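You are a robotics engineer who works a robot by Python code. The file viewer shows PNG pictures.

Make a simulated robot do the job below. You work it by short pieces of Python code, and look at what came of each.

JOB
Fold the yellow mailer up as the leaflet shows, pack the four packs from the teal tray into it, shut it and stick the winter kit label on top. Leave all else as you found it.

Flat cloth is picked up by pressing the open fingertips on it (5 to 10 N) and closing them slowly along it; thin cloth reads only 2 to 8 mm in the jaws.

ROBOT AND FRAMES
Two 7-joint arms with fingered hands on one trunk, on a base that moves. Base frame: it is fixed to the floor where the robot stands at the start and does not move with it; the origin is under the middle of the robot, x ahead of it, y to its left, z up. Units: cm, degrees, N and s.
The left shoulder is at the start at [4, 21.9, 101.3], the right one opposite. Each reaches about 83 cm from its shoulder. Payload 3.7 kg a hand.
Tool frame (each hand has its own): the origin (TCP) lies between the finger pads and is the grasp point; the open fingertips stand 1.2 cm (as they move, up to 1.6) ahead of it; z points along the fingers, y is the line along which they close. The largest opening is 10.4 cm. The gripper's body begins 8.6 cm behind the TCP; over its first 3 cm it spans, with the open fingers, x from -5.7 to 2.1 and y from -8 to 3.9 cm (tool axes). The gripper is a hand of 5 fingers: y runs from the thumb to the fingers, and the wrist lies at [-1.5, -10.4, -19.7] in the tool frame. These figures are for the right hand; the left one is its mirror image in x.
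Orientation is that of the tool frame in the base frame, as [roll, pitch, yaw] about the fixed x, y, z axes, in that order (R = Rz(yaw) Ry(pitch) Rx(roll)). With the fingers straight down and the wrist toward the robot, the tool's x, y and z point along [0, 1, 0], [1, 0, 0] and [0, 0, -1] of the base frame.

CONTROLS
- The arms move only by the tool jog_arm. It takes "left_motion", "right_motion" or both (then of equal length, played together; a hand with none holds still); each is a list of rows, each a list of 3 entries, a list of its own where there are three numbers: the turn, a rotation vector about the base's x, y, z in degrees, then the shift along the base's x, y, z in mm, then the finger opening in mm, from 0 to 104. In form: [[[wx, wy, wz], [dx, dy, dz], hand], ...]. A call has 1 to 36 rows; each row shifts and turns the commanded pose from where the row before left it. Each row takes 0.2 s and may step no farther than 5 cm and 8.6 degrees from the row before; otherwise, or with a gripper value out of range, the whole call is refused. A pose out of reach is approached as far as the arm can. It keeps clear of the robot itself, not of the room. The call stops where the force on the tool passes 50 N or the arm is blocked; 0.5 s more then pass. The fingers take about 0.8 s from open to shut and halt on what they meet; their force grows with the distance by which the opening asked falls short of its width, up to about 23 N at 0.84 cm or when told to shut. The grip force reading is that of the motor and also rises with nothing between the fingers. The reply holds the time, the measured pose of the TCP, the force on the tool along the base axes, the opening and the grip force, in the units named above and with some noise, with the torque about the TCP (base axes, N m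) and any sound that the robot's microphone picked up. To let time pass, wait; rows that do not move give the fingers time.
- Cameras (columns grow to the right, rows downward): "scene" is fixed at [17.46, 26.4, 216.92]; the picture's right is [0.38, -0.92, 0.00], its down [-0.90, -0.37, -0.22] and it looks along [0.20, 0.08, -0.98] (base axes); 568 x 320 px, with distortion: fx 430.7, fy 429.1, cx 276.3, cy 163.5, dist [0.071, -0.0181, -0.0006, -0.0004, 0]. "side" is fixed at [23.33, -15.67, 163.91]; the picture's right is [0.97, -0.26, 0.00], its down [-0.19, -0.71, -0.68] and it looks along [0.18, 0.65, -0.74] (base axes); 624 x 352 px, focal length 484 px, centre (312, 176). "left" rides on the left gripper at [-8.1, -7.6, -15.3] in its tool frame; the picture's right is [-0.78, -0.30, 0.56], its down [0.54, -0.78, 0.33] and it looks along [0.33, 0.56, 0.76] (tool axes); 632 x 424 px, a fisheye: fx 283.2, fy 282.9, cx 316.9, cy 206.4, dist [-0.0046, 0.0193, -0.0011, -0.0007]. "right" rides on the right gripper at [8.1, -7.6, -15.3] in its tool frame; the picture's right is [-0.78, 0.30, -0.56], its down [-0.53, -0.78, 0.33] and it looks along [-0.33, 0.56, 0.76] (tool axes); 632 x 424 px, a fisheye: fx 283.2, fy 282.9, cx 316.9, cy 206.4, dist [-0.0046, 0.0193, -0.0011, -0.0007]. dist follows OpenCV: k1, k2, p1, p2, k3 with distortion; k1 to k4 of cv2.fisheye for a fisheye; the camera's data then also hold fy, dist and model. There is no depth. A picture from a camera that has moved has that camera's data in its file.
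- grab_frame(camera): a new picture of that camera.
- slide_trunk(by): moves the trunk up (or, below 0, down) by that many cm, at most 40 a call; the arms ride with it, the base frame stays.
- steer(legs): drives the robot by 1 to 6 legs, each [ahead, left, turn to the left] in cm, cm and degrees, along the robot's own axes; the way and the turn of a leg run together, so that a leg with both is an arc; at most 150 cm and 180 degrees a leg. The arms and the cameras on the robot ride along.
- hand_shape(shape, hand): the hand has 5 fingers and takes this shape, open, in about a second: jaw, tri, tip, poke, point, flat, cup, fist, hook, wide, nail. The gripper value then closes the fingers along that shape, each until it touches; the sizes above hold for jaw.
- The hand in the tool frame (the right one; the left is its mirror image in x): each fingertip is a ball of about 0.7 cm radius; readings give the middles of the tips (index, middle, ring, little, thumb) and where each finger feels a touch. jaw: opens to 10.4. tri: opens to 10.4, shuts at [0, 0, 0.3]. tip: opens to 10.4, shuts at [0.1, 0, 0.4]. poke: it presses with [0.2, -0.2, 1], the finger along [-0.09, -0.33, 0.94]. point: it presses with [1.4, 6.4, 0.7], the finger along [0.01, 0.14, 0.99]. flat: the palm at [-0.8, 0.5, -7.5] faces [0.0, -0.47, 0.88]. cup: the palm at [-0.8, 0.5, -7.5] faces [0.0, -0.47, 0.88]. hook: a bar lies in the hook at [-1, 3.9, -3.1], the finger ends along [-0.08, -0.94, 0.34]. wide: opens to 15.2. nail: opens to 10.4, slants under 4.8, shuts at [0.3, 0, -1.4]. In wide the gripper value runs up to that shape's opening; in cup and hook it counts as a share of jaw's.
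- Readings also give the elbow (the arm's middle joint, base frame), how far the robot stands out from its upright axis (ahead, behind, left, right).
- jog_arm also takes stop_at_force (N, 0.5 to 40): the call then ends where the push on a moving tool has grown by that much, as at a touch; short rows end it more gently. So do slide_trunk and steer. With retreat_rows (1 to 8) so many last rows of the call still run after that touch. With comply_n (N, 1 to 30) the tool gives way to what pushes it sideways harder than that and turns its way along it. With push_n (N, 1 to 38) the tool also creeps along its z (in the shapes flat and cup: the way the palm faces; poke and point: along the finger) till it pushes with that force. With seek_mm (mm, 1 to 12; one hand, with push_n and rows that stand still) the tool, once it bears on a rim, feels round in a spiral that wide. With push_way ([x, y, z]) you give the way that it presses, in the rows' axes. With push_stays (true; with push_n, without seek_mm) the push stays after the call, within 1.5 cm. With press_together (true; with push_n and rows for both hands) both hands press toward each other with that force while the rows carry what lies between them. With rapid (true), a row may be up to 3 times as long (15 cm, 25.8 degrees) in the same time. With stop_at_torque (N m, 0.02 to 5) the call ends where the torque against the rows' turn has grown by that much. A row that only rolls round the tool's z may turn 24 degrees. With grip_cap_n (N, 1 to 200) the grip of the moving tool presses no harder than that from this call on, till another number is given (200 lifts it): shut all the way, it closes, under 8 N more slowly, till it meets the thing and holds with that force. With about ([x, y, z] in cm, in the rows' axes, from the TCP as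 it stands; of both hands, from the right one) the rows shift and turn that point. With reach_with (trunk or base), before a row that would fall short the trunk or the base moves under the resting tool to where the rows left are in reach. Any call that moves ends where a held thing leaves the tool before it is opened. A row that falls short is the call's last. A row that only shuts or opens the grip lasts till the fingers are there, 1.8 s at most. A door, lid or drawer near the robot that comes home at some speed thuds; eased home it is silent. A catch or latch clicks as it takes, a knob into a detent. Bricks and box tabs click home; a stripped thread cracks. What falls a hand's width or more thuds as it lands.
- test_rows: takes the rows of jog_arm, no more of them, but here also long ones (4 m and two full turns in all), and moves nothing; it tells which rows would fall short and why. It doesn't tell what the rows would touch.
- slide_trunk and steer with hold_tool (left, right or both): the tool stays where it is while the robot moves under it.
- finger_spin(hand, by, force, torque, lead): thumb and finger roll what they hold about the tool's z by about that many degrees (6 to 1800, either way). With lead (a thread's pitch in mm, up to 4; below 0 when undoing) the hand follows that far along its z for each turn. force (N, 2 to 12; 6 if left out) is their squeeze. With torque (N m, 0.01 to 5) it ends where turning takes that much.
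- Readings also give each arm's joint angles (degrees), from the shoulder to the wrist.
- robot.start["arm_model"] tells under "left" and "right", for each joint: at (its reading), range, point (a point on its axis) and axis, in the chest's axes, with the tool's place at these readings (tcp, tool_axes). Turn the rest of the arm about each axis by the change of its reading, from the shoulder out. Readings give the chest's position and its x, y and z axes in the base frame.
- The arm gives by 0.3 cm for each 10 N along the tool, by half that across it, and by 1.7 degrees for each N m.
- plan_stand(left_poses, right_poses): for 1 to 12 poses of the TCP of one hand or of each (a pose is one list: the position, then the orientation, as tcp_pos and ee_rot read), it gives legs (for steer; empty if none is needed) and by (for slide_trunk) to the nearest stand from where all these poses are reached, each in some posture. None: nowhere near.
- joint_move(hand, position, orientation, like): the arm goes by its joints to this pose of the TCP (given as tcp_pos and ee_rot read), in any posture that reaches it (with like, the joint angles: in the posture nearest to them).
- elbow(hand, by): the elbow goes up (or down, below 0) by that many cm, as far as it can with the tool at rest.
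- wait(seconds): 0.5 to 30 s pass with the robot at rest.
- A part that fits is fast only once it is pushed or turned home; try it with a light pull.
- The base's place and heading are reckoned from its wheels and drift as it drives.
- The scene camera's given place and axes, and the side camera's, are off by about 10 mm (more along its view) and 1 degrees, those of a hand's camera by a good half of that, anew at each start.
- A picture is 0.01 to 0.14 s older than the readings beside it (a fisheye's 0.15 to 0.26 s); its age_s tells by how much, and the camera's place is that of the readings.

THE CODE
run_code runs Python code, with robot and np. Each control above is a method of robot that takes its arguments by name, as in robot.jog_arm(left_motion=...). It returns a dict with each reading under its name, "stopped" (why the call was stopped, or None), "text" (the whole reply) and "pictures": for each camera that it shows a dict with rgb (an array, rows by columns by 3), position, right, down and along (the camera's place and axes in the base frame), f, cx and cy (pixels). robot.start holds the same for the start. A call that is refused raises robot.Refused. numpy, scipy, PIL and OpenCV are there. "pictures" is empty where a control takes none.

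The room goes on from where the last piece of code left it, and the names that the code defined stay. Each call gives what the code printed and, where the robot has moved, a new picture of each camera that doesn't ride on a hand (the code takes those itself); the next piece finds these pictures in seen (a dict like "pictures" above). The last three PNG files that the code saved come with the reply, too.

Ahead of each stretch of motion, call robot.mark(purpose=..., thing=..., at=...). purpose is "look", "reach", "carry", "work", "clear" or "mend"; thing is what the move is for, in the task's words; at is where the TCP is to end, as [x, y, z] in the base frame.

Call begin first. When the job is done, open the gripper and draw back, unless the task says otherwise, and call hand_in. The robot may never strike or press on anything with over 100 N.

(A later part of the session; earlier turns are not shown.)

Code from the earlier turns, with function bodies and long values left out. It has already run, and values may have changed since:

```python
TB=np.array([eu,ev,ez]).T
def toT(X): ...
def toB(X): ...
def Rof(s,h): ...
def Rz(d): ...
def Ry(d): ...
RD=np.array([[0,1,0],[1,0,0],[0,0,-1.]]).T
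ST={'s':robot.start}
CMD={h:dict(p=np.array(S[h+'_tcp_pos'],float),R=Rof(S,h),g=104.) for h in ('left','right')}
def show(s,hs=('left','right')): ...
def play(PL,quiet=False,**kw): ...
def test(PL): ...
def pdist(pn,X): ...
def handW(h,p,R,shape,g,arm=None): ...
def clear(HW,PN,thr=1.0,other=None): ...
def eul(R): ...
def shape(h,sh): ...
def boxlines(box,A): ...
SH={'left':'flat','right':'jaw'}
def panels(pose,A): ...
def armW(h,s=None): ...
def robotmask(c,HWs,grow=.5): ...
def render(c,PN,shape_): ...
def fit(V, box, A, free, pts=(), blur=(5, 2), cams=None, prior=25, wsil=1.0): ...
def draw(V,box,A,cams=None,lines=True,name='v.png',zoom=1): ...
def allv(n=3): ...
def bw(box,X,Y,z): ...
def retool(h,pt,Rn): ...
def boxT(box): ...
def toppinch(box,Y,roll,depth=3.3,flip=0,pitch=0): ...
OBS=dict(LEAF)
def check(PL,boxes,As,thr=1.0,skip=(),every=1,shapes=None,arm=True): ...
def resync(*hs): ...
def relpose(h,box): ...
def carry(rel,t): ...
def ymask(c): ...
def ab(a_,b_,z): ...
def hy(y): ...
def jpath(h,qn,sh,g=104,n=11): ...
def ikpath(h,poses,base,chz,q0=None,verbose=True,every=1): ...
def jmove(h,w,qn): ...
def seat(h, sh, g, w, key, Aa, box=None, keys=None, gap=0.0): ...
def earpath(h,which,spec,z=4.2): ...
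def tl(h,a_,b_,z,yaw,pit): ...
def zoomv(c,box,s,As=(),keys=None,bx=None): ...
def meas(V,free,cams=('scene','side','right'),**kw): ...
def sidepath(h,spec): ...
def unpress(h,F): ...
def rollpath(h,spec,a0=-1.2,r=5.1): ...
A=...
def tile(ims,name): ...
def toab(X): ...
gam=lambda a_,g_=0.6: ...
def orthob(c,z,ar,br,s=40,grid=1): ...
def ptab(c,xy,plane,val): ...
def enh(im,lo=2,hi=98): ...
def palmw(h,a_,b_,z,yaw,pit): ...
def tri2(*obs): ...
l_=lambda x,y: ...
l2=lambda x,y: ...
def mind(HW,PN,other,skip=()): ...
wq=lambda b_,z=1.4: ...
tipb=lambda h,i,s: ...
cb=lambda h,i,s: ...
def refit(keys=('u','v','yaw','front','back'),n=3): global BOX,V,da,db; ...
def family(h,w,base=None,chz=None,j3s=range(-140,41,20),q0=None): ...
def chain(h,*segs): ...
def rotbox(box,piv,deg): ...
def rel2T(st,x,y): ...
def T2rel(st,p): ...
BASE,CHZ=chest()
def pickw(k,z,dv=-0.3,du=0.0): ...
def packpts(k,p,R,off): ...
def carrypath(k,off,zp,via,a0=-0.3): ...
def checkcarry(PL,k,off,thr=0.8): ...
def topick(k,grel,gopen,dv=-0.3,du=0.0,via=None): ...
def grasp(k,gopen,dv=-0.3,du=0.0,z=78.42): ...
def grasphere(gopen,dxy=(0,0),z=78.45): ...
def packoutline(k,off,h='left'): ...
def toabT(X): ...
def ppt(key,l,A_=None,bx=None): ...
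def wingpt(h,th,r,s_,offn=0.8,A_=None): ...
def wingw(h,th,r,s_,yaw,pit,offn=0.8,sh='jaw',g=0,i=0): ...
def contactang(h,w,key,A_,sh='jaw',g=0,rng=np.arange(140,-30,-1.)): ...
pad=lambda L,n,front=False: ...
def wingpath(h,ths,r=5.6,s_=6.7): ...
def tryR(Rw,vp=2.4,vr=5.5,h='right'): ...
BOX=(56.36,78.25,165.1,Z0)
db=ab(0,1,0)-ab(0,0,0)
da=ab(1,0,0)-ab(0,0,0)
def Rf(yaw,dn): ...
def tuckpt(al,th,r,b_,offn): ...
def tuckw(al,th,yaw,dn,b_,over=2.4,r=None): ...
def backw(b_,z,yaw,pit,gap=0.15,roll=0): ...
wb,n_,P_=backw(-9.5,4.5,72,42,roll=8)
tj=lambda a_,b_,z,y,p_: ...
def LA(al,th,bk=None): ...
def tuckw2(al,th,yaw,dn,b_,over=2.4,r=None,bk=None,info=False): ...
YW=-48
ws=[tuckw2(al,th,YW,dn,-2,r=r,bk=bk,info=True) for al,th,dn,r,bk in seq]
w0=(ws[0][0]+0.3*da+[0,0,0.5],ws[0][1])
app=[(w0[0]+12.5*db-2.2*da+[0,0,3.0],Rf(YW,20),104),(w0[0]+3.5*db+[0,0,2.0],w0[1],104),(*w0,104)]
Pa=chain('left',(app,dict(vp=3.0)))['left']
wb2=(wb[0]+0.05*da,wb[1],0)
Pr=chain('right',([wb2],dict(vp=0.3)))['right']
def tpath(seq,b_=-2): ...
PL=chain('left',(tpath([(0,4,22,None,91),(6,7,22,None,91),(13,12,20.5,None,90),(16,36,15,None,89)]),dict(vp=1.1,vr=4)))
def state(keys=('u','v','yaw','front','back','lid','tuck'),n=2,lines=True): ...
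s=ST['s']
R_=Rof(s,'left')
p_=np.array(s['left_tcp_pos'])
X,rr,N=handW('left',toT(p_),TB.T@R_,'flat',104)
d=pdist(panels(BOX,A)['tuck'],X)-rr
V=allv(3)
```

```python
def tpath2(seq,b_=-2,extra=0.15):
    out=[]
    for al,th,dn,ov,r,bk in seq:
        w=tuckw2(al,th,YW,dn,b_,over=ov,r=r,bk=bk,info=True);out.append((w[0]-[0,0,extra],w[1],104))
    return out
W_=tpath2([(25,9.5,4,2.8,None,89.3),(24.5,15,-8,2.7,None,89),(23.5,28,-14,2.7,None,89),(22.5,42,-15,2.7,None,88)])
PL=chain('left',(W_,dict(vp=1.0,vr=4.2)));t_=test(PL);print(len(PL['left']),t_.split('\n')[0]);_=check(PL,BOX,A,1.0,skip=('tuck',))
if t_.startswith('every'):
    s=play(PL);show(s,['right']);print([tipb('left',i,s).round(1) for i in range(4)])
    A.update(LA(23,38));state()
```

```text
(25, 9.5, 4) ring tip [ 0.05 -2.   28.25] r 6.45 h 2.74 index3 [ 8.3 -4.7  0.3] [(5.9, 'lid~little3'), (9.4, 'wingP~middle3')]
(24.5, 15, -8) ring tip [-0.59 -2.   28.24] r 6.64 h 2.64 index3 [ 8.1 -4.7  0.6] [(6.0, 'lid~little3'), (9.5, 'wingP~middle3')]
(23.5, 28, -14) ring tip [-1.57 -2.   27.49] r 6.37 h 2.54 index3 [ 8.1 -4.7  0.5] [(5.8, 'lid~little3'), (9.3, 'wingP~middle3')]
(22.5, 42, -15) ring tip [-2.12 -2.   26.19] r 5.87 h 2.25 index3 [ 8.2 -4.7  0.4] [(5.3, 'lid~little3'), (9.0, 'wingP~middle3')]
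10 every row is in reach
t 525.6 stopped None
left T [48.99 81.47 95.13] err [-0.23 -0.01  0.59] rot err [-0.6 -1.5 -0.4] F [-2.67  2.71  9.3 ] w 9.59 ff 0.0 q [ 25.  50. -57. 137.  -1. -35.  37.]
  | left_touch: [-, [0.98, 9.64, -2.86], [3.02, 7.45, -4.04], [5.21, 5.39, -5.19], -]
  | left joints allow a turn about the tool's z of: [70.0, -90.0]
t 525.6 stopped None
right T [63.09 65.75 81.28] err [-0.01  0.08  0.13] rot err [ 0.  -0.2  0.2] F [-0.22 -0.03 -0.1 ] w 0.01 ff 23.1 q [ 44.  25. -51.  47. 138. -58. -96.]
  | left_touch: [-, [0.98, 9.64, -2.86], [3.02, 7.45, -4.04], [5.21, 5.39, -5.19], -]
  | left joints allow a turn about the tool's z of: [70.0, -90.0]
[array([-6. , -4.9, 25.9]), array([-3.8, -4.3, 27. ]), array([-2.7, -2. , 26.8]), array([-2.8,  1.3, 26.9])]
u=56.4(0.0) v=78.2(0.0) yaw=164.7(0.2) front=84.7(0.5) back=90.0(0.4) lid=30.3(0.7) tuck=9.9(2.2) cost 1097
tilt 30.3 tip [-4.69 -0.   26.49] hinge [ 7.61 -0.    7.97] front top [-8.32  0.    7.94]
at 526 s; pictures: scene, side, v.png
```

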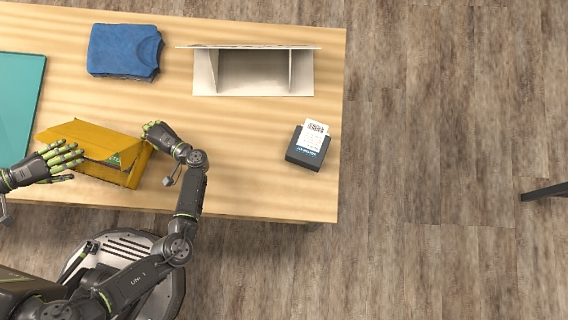

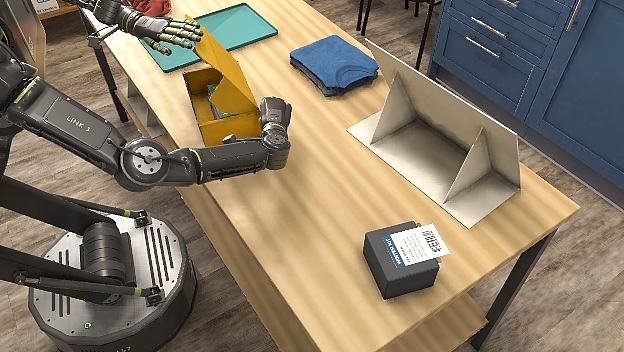

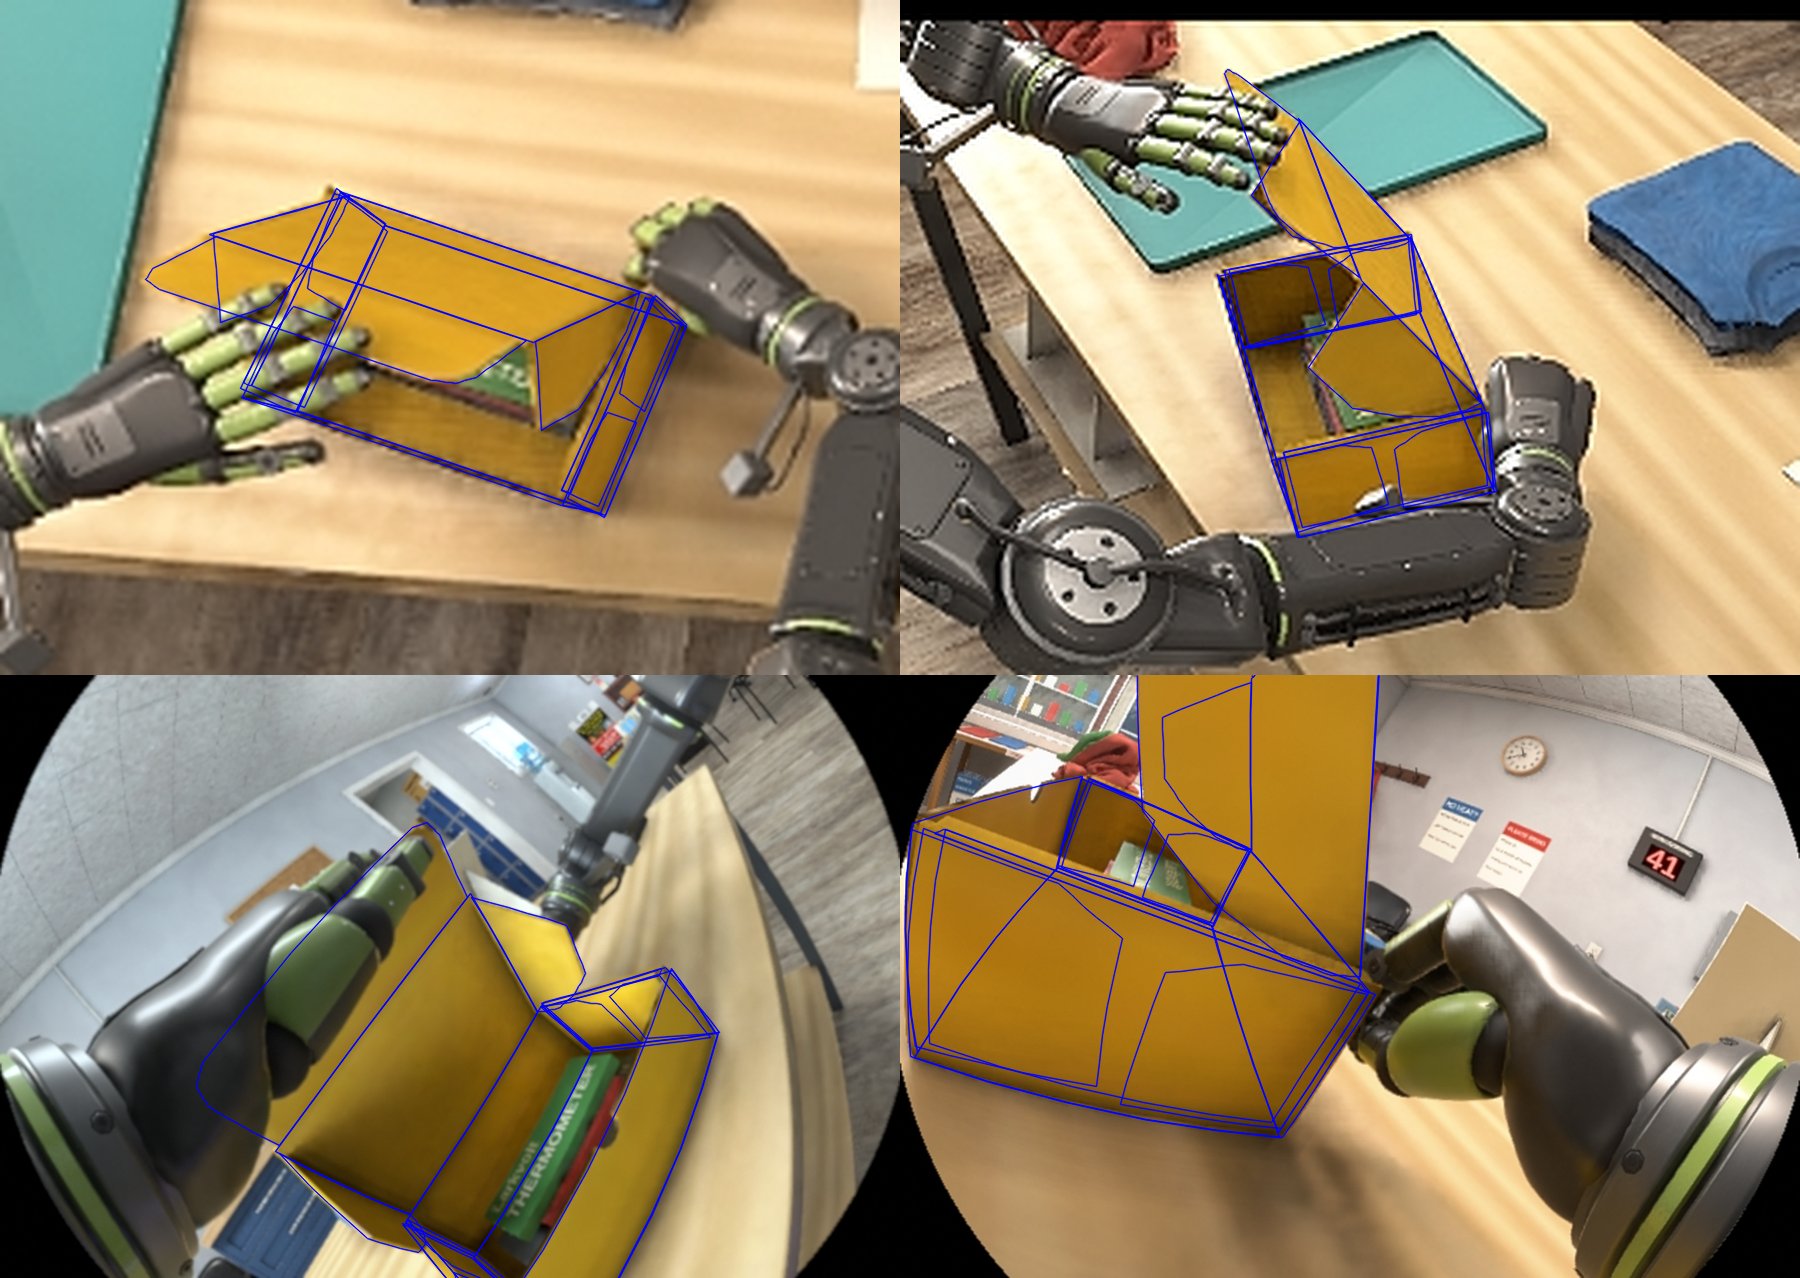

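```python
s=robot.wait(seconds=0.6);ST['s']=s;show(s)
def Fab(v): return (Rz(-BOX[2]+180)@toT(np.array(v,float))).round(2)
print('F',Fab(s['left_mean force']),'M',Fab(s['left_moment']),'R',Fab(s['right_mean force']))
R_=Rof(s,'left');p_=np.array(s['left_tcp_pos']);print('tcp',toab(p_))
print([toab(p_+R_@np.array(t)).round(2) for t in s['left_touch'] if t is not None])
V=allv(3)
tile([zoomv(V['side'],(160,0,280,150),6),zoomv(V['left'],(120,70,520,420),2.6)],'c.png')
tile([zoomv(V['right'],(100,0,420,280),3),zoomv(V['scene'],(20,105,160,195),7)],'d.png')
```

```text
t 526.2 stopped None
left T [49.13 81.49 94.95] err [-0.09  0.    0.41] rot err [-0.7 -1.4 -0.5] F [-3.4   2.43  6.8 ] w 9.59 ff 0.1 q [ 25.  50. -57. 137.  -0. -35.  37.]
right T [63.12 65.69 81.27] err [0.02 0.02 0.12] rot err [ 0.1 -0.1  0.1] F [-0.38 -0.5   1.3 ] w 0.01 ff 20.6 q [ 44.  25. -51.  47. 138. -58. -96.]
  | left_mean force: [-4.07, 0.76, 8.51]
  | left_touch: [[-0.89, 9.78, -2.11], [0.96, 8.37, -2.93], [2.95, 6.35, -4.2], -, -]
  | right_mean force: [0.38, 0.2, 0.13]
F [-4.01  1.02  8.51] M [-0.2  -0.54 -0.1 ] R [0.39 0.18 0.13]
tcp [-7.9   1.3  18.05]
[array([-5.48, -4.89, 25.58]), array([-5.21, -2.44, 25.69]), array([-5.35,  0.66, 25.78])]
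at 526 s; pictures: scene, side, c.png, d.png
```

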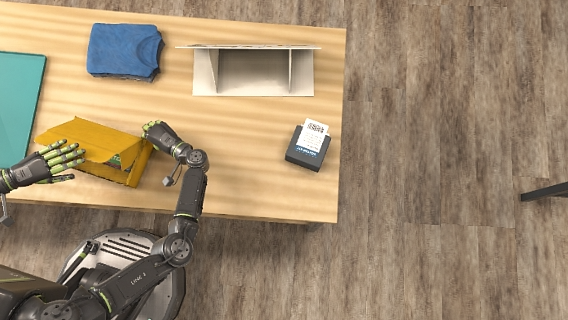

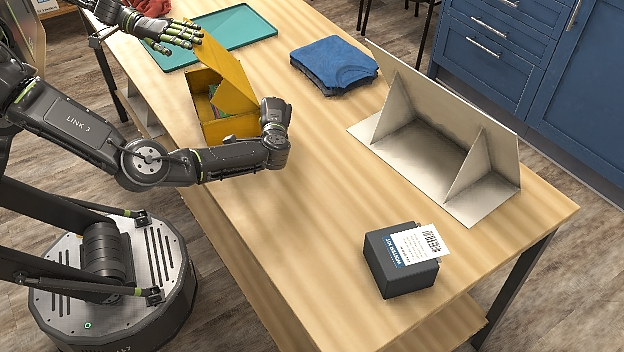

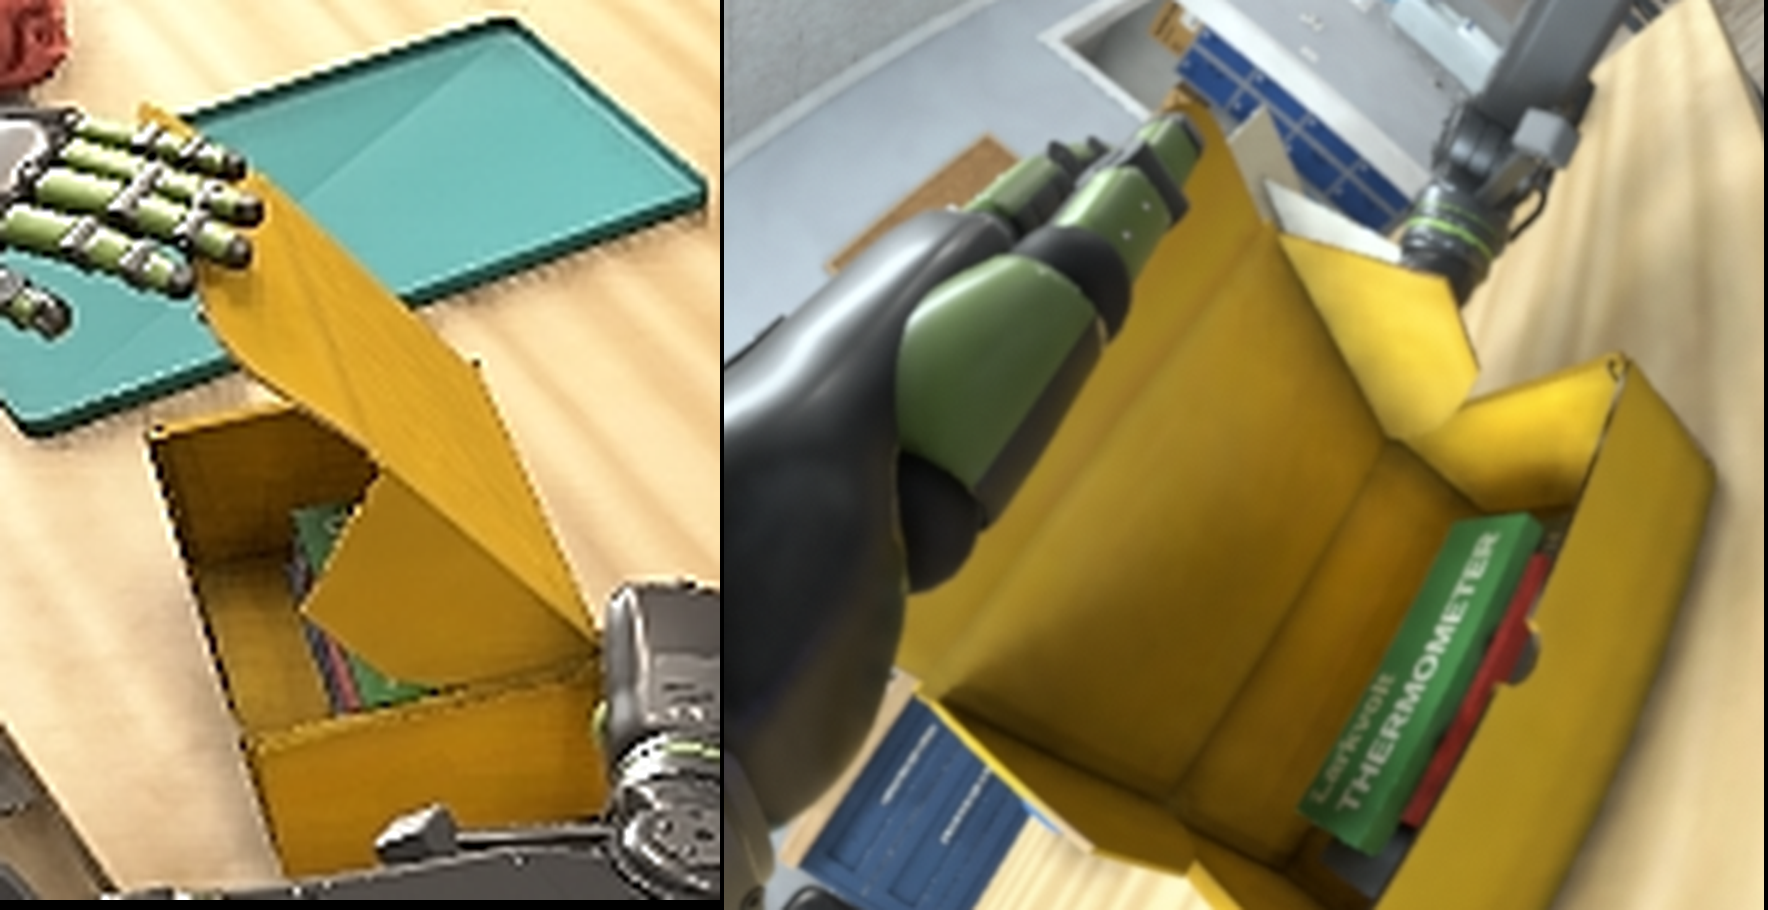

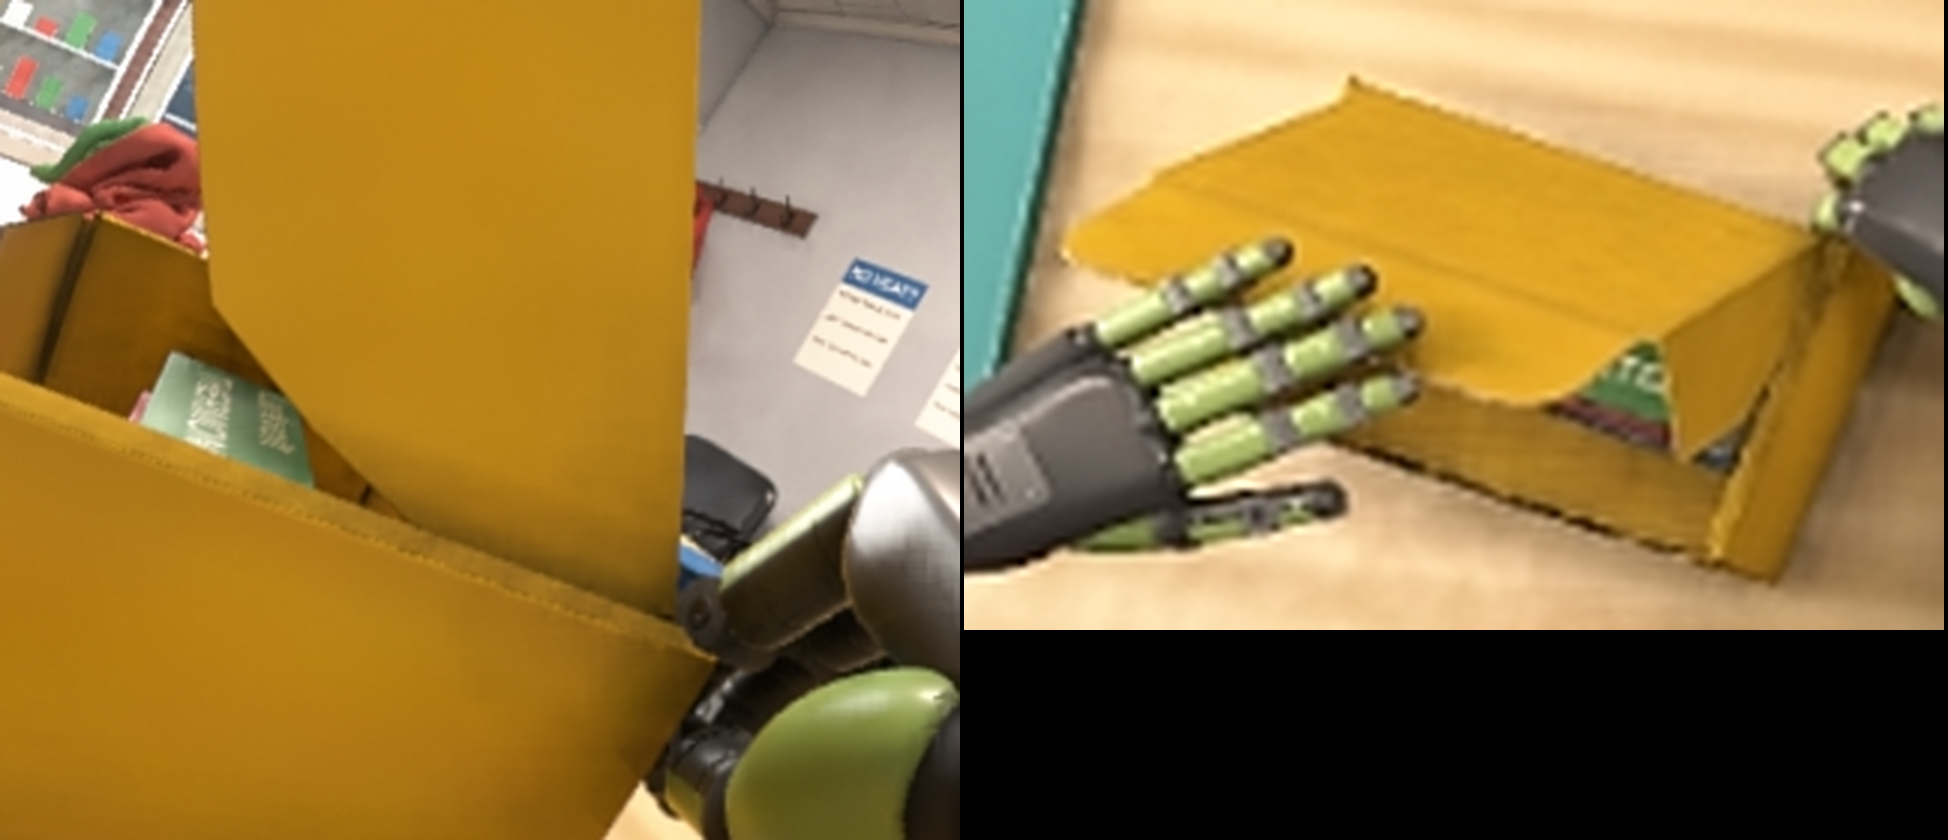

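```python
_,A2=fit(V,BOX,A,['back','lid','tuck']);A.update({k:A2[k] for k in('back','lid','tuck')})
W_=tpath2([(25,47,-16,2.65,None,89),(27,58,-16,2.65,None,89),(29,71,-13,2.65,None,88)],extra=0.3)
PL=chain('left',(W_,dict(vp=0.9,vr=4.2)));t_=test(PL);print(len(PL['left']),t_.split('\n')[0]);_=check(PL,BOX,A,1.0,skip=('tuck','lid'))
if t_.startswith('every'):
    s=play(PL);show(s,['right']);print([tipb('left',i,s).round(1) for i in range(4)]);print('F',Fab(s['left_ft_force']))
    print([toab(np.array(s['left_tcp_pos'])+Rof(s,'left')@np.array(t)).round(2) for t in (s.get('left_touch') or []) if t is not None])
    A.update(LA(30,66));state()
```

```text
back=87.3(0.4) lid=35.1(0.6) tuck=11.5(1.5) cost 1093
(25, 47, -16) ring tip [-3.26 -2.   24.98] r 5.62 h 1.95 middle2 [ 7.9 -2.7 -0.8] [(5.0, 'lid~little3'), (8.8, 'wingP~middle3')]
(27, 58, -16) ring tip [-4.06 -2.   23.09] r 5.23 h 1.48 middle2 [ 7.7 -2.7 -0.9] [(4.6, 'lid~little3'), (8.2, 'wingP~middle3')]
(29, 71, -13) ring tip [-4.34 -2.   21.22] r 4.91 h 1.18 little3 [ 5.1  1.3 -0.8] [(4.2, 'lid~ring3'), (7.7, 'wingP~middle3')]
8 every row is in reach
t 528.3 stopped None
left T [46.92 82.06 89.74] err [-0.01 -0.03  0.13] rot err [-0.4 -0.4 -0.1] F [-0.78  0.8   2.1 ] w 0.01 ff 0.2 q [ 16.  49. -58. 134.  -9. -31.  39.]
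  | left_touch: [[-1.18, 6.25, -4.83], -, -, -, -]
  | right_touch: [[1.87, 1.31, -3.38], -, -, -, -]
  | left joints allow a turn about the tool's z of: [80.0, -80.0]
t 528.3 stopped None
right T [63.09 65.65 81.35] err [-0.01 -0.01  0.2 ] rot err [ 0.1 -0.1  0.2] F [ 0.16 -0.16  1.2 ] w 0.01 ff 22.8 q [ 44.  26. -51.  47. 138. -58. -96.]
  | left_touch: [[-1.18, 6.25, -4.83], -, -, -, -]
  | right_touch: [[1.87, 1.31, -3.38], -, -, -, -]
  | left joints allow a turn about the tool's z of: [80.0, -80.0]
[array([-7.9, -5. , 20.4]), array([-5.6, -4.3, 20.8]), array([-4.5, -1.9, 21.1]), array([-4.5,  1.3, 21.2])]
F [-0.97  0.56  2.1 ]
[array([-10.58,  -1.88,  20.17])]
u=57.3(0.0) v=78.0(0.0) yaw=162.1(0.3) front=84.5(0.6) back=90.2(0.3) lid=53.8(0.5) tuck=14.9(1.3) cost 340
tilt 54.0 tip [-11.4    0.    19.38] hinge [7.57 0.   7.97] front top [-8.35 -0.    7.93]
at 529 s; pictures: scene, side, v.png
```

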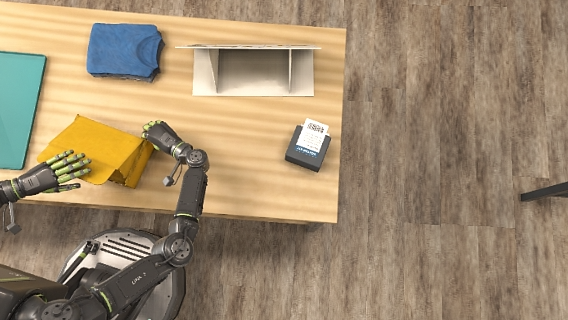

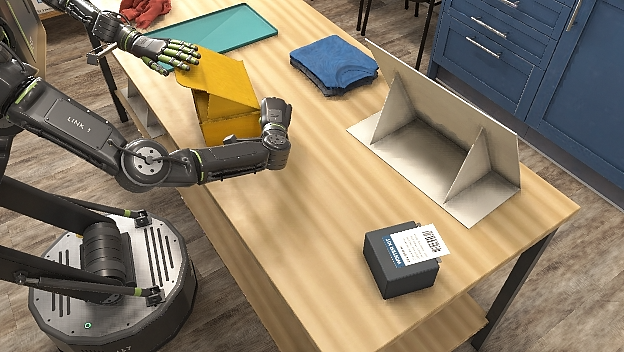

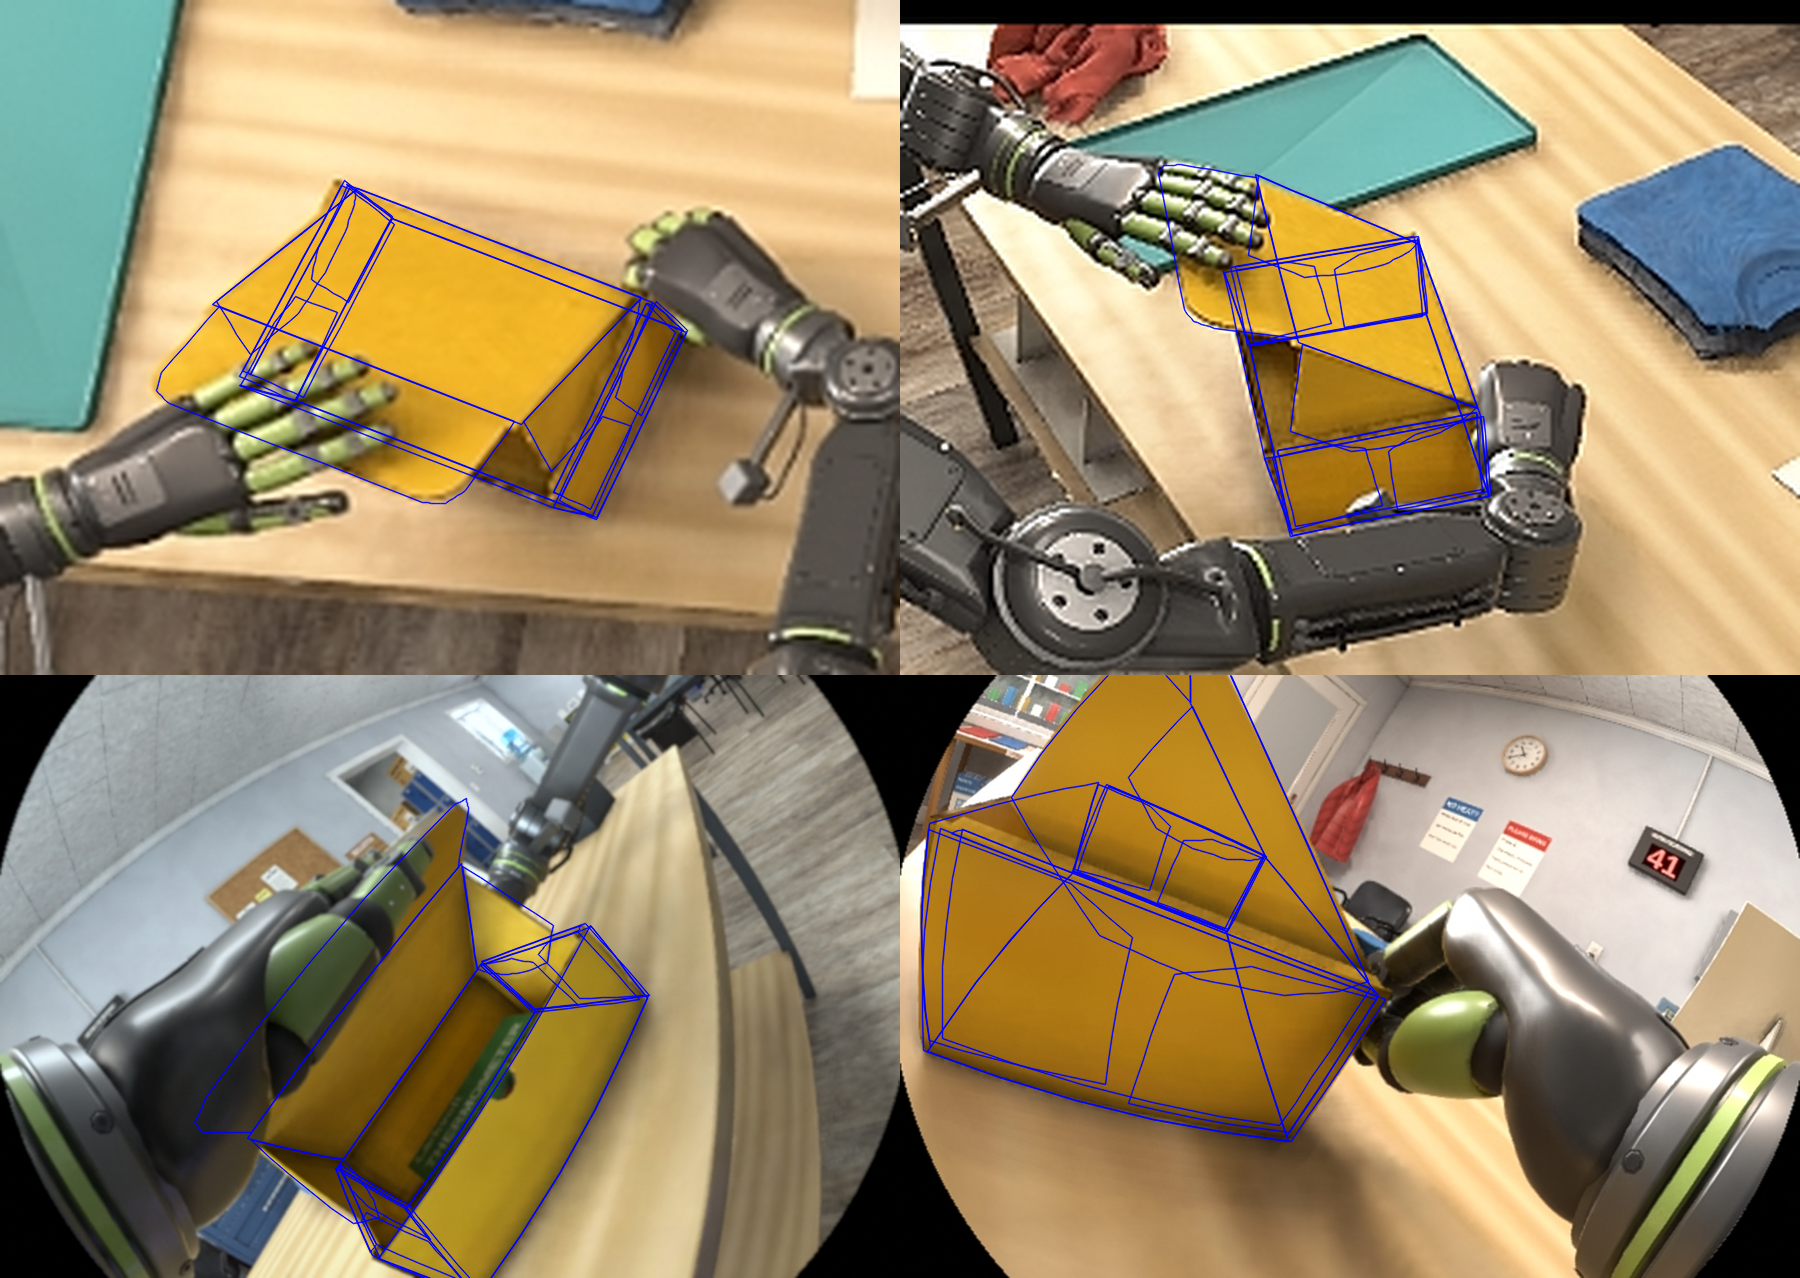

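```python
def nrm(dn): return (Rz(hy(0))@Ry(dn))[:,2]
wh=tuckw2(31,12,YW,-42,-5,over=2.6,info=True);wh=(wh[0]+nrm(-42)*1.1,wh[1])
wm=tuckw2(43,13,YW,-28,-3.5,over=4.0,info=True);wm=(wm[0]+nrm(-28)*0.6,wm[1])
PL=chain('left',([(*wm,104),(*wh,104)],dict(vp=2.0,vr=5)));t_=test(PL);print(len(PL['left']),t_.split('\n')[0]);arms=check(PL,BOX,LA(31,12),1.5,skip=('tuck','lid'));print(arms['left'][-1][0].round())
sq=[(31,12,-42,2.6,None,89),(31,40,-43,2.6,None,89),(33,65,-43,2.6,None,89),(35,85,-40,2.6,None,89)]
W2=tpath2(sq,b_=-5);ik=ikpath('left',[w[:2] for w in W2],BASE,CHZ,arms['left'][-1][0],False)
for w,k,q_ in zip(W2,ik,sq): print(k[0].round(),np.round(k[1],1),toabT(k[2][5]).round(),clear(handW('left',w[0],w[1],'flat',104,k[2]),{k_:v for k_,v in {**panels(BOX,LA(*q_[:2])),**OBS}.items() if k_!='tuck'},2.5,armW('right')))
```

```text
(31, 12, -42) ring tip [-3.62 -5.   28.31] r 8.03 h 2.61 middle2 [ 8.4 -5.7 -0.1] [(6.9, 'lid~index3'), (7.8, 'wingP~index3')]
(43, 13, -28) ring tip [-5.77 -3.5  25.92] r 6.68 h 4.09 index3 [ 8.1 -5.8 -0.5] [(6.7, 'lid~little3'), (8.7, 'wingP~index3')]
7 every row is in reach
[ 10.  38. -47. 126. -32. -13.  34.]
(31, 12, -42) ring tip [-3.45 -5.   28.31] r 8.03 h 2.61 middle2 [ 8.4 -5.7 -0.1] [(6.9, 'lid~index3'), (7.8, 'wingP~index3')]
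(31, 40, -43) ring tip [-5.47 -5.   25.29] r 6.79 h 2.57 middle2 [ 8.3 -5.7 -0.5] [(6.1, 'lid~little3'), (7.5, 'wingP~index3')]
(33, 65, -43) ring tip [-6.24 -5.   21.53] r 5.70 h 1.96 middle2 [ 8.  -5.7 -0.8] [(5.1, 'lid~little3'), (6.1, 'wingP~index3')]
(35, 85, -40) ring tip [-5.75 -5.   18.6 ] r 5.07 h 1.21 little3 [ 5.3 -1.7 -0.8] [(4.4, 'lid~ring3'), (4.6, 'wingP~index3')]
[ 10.  37. -47. 123. -32. -11.  34.] [0. 0.] [-21.  13.  20.] []
[ -0.  32. -40. 120. -37.  -3.  31.] [0. 0.] [-23.  13.  17.] []
[ -7.  27. -35. 115. -39.   6.  26.] [0. 0.] [-24.  13.  13.] []
[ -8.  25. -35. 111. -39.   8.  26.] [0. 0.] [-24.  13.  11.] []
at 529 s; pictures: scene, side
```

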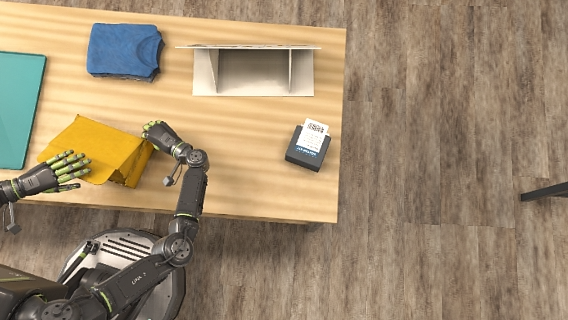

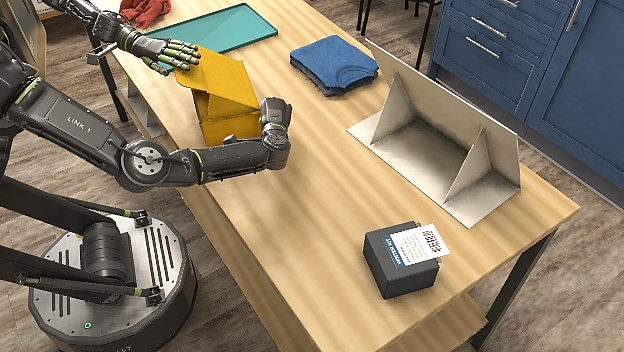

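```python
robot.mark(purpose='mend',thing="mailer's tuck flap (its edge slipped off the fingers)",at=list(PL['left'][-1][0]))
s=play(PL);show(s,['right']);print([tipb('left',i,s).round(1) for i in range(4)]);print('F',Fab(s['left_ft_force']))
A.update(LA(30,10));state(n=3)
```

```text
t 530.6 stopped None
left T [51.65 78.14 95.93] err [ 0.09  0.07 -0.08] rot err [-0.2  0.  -0.1] F [0.19 0.25 0.1 ] w 9.58 ff 0.1 q [ 10.  38. -47. 126. -32. -13.  33.]
  | left joints allow a turn about the tool's z of: [150.0, -50.0]
t 530.6 stopped None
right T [63.08 65.67 81.14] err [-0.02 -0.   -0.01] rot err [ 0.1 -0.1  0.1] F [ 0.32 -0.   -0.8 ] w 0.01 ff 22.3 q [ 44.  26. -51.  47. 138. -58. -96.]
  | left joints allow a turn about the tool's z of: [150.0, -50.0]
[array([-7. , -7.8, 26.7]), array([-5.1, -7.2, 28.4]), array([-4.4, -4.8, 29. ]), array([-4.4, -1.6, 29. ])]
F [0.11 0.3  0.1 ]
u=57.3(0.0) v=78.0(0.0) yaw=162.3(0.3) front=84.2(0.5) back=90.2(0.4) lid=31.8(0.7) tuck=4.2(1.7) cost 750
tilt 32.0 tip [-4.71 -0.   26.57] hinge [ 7.57 -0.    7.97] front top [-8.39 -0.    7.93]
at 531 s; pictures: scene, side, v.png
```

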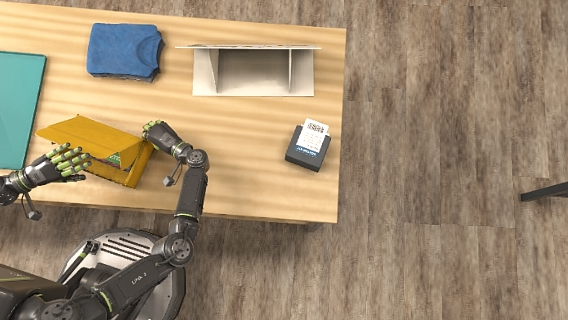

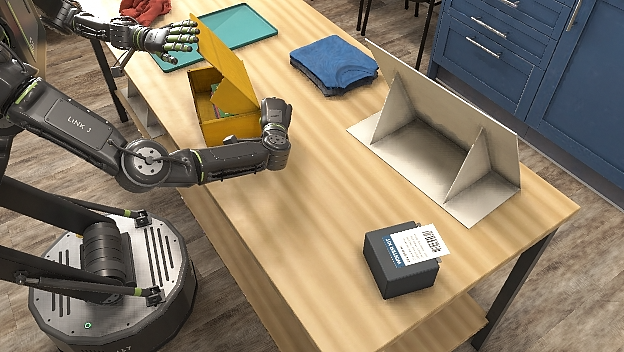

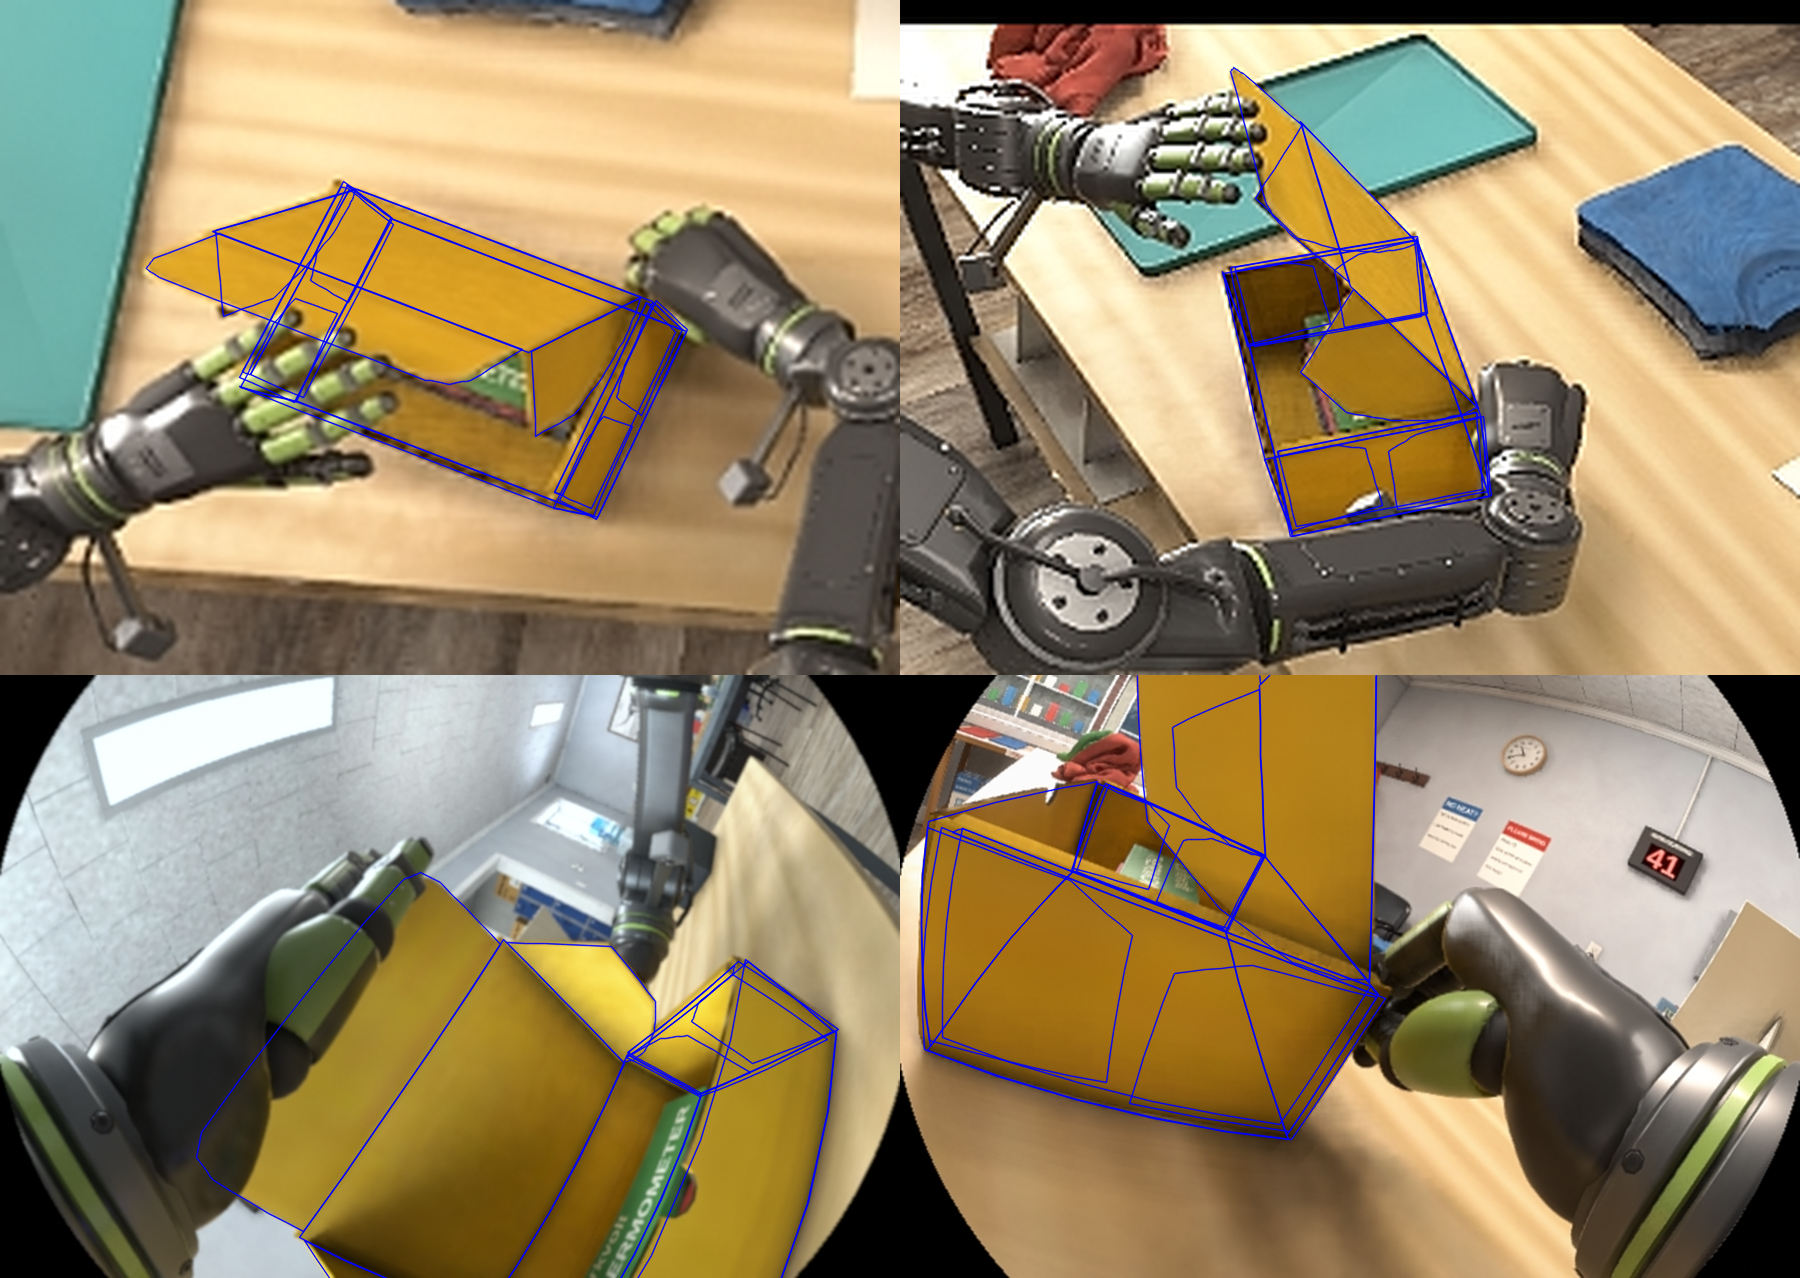

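```python
def pinchw(al,th,pit,r=5.65,b_=-4.5,back=0,yaw=0):
    R=Rz(hy(0))@Ry(-pit)@Rz(yaw)@RD;M=panels(BOX,LA(al,th))['tuck'][0];t=M[:3,3]+M[:3,0]*(r+back)+db*b_
    return (t-R@[0,0,0.35],R)
al0,th0=A['lid']+A['back']-90,A['tuck']
wpre=pinchw(al0,th0,50,back=6.0,yaw=-8);print(toabT(wpre[0]),toab(CMD['left']['p']))
c=CMD['left'];p0=toT(c['p']);R0=TB.T@c['R']
from scipy.spatial.transform import Rotation as Rot_, Slerp
Rm=Slerp([0,1],Rot_.from_matrix([R0,wpre[1]]))(0.45).as_matrix()
PL=chain('left',([(p0*.6+wpre[0]*.4-2.3*da,Rm,104),(*wpre,104)],dict(vp=2.2,vr=6)));t_=test(PL);print(len(PL['left']),t_.split('\n')[0]);arms=check(PL,BOX,A,1.5);print(arms['left'][-1][0].round())
print('jaw open there',mind(handW('left',wpre[0],wpre[1],'jaw',104),panels(BOX,A),armW('right')))
sq=[(al0,th0,52),(36,14,72),(37,28,88),(36,55,92),(34,85,92)]
ws=[pinchw(*q_,yaw=-8) for q_ in sq];ik=ikpath('left',ws,BASE,CHZ,arms['left'][-1][0],False)
for w,k,q_ in zip(ws,ik,sq):
    HW=handW('left',w[0],w[1],'jaw',2,k[2]);PN=panels(BOX,LA(*q_[:2]));X,rr,N=HW;d=pdist(PN['tuck'],X)-rr
    print(toabT(w[0]).round(1),k[0].round(),np.round(k[1],1),'wrist',toabT(k[2][5]).round(),'elbow',toabT(k[2][3]).round(),{str(n):round(d[N==n].min(),2) for n in dict.fromkeys(N) if d[N==n].min()<.3},clear(HW,{k_:v for k_,v in {**PN,**OBS}.items() if k_!='tuck'},2.5,armW('right')))
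```

```text
[-7.43 -4.5  30.14] [-5.48 -1.66 19.11]
9 every row is in reach
0 left ['index3~tuck 1.3']
[  8.  -7. -54. 138. -49. -73.  19.]
jaw open there [(5.6, 'tuck~thumb3'), (11.1, 'lid~thumb3'), (12.9, 'cam~O.upper')]
[-3.9 -4.5 25.3] [  6.  -1. -50. 129. -50. -61.  30.] [0. 0.] wrist [-26.  -2.  29.] elbow [-40.  16.  11.] {'index3': np.float64(-0.11), 'middle3': np.float64(0.12), 'thumb3': np.float64(0.07)} []
[-5.8 -4.5 23.7] [  7.  13. -62. 120. -85. -55.  68.] [0. 0.] wrist [-28.  -2.  20.] elbow [-40.  23.  11.] {'index3': np.float64(-0.13), 'middle3': np.float64(0.1), 'ring3': np.float64(0.24), 'little3': np.float64(0.18), 'thumb3': np.float64(0.04)} []
[-6.8 -4.5 22.2] [  13.   17.  -71.  107. -108.  -66.   92.] [0. 0.] wrist [-27.  -2.  13.] elbow [-38.  26.  12.] {'index3': np.float64(-0.13), 'middle3': np.float64(0.09), 'ring3': np.float64(0.23), 'little3': np.float64(0.15), 'thumb3': np.float64(0.04)} []
[-7.1 -4.5 19.8] [  14.   17.  -74.  100. -114.  -71.   99.] [0. 0.] wrist [-26.  -2.   9.] elbow [-37.  26.  12.] {'index3': np.float64(-0.09), 'middle3': np.float64(0.15), 'thumb3': np.float64(0.09)} []
[-6.  -4.5 17.5] [  15.   16.  -74.   93. -115.  -73.  104.] [0. 0.] wrist [-25.  -2.   7.] elbow [-37.  25.  12.] {'index3': np.float64(-0.19), 'middle3': np.float64(0.02), 'thumb3': np.float64(-0.03)} []
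at 531 s; pictures: scene, side
```

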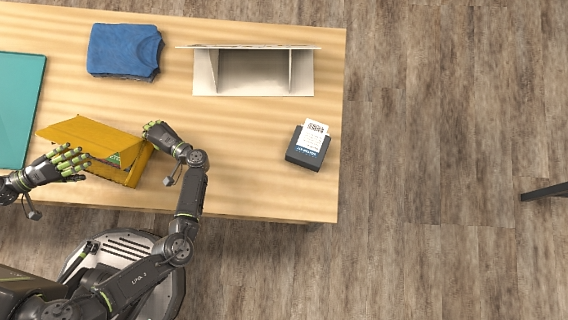

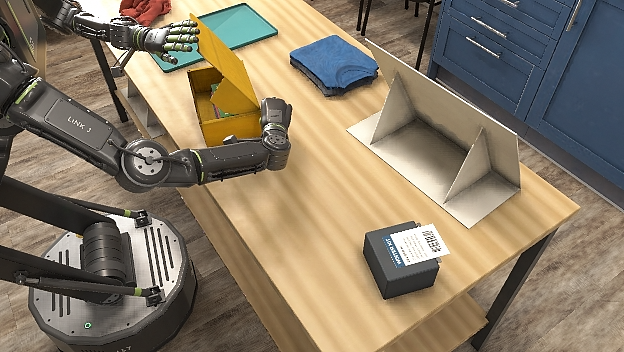

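```python
PY=-14
wpre=pinchw(al0,th0,50,back=5.5,yaw=PY);Rm=Slerp([0,1],Rot_.from_matrix([R0,wpre[1]]))(0.45).as_matrix()
seg0=([(p0*.6+wpre[0]*.4-2.5*da,Rm,104),(*wpre,104)],dict(vp=2.2,vr=6))
Pall=chain('left',seg0,([(*pinchw(*q_,yaw=PY),104) for q_ in sq],dict(vp=1.5,vr=6)));t_=test(Pall);print(len(Pall['left']),t_.split('\n')[0])
PL=chain('left',seg0);arms=check(PL,BOX,A,1.2)
if t_.startswith('every'):
    robot.mark(purpose='mend',thing="mailer's tuck flap (pinch it instead)",at=list(toB(pinchw(al0,th0,52,yaw=PY)[0])))
    s=play(PL)
    if not s['stopped']:
        s=shape('left','jaw');SH['left']='jaw';CMD['left']['g']=104
    state(n=3)
```

```text
22 every row is in reach
t 534.0 stopped None
left T [ 49.29  75.84 106.63] err [ 0.18 -0.03 -0.01] rot err [ 0.1 -0.1 -0.1] F [-0.12  0.25  0.1 ] w 9.58 ff 0.1 q [ 15.  -1. -55. 139. -42. -77.  19.]
  | left joints allow a turn about the tool's z of: [300.0, -10.0]
[[-0.65, 5.99, 0.18], [1.09, 6.23, 0.34], [2.75, 6.32, -0.12], [4.39, 5.88, -2.07], [-0.94, -5.15, 0.34]] 9.77
u=57.3(0.0) v=77.9(0.0) yaw=162.5(0.2) front=84.0(0.5) back=89.6(0.4) lid=33.0(0.7) tuck=5.3(1.0) cost 967
tilt 32.5 tip [-4.9  -0.   26.37] hinge [ 7.66 -0.    7.97] front top [-8.42  0.    7.93]
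at 535 s; pictures: scene, side, v.png
```

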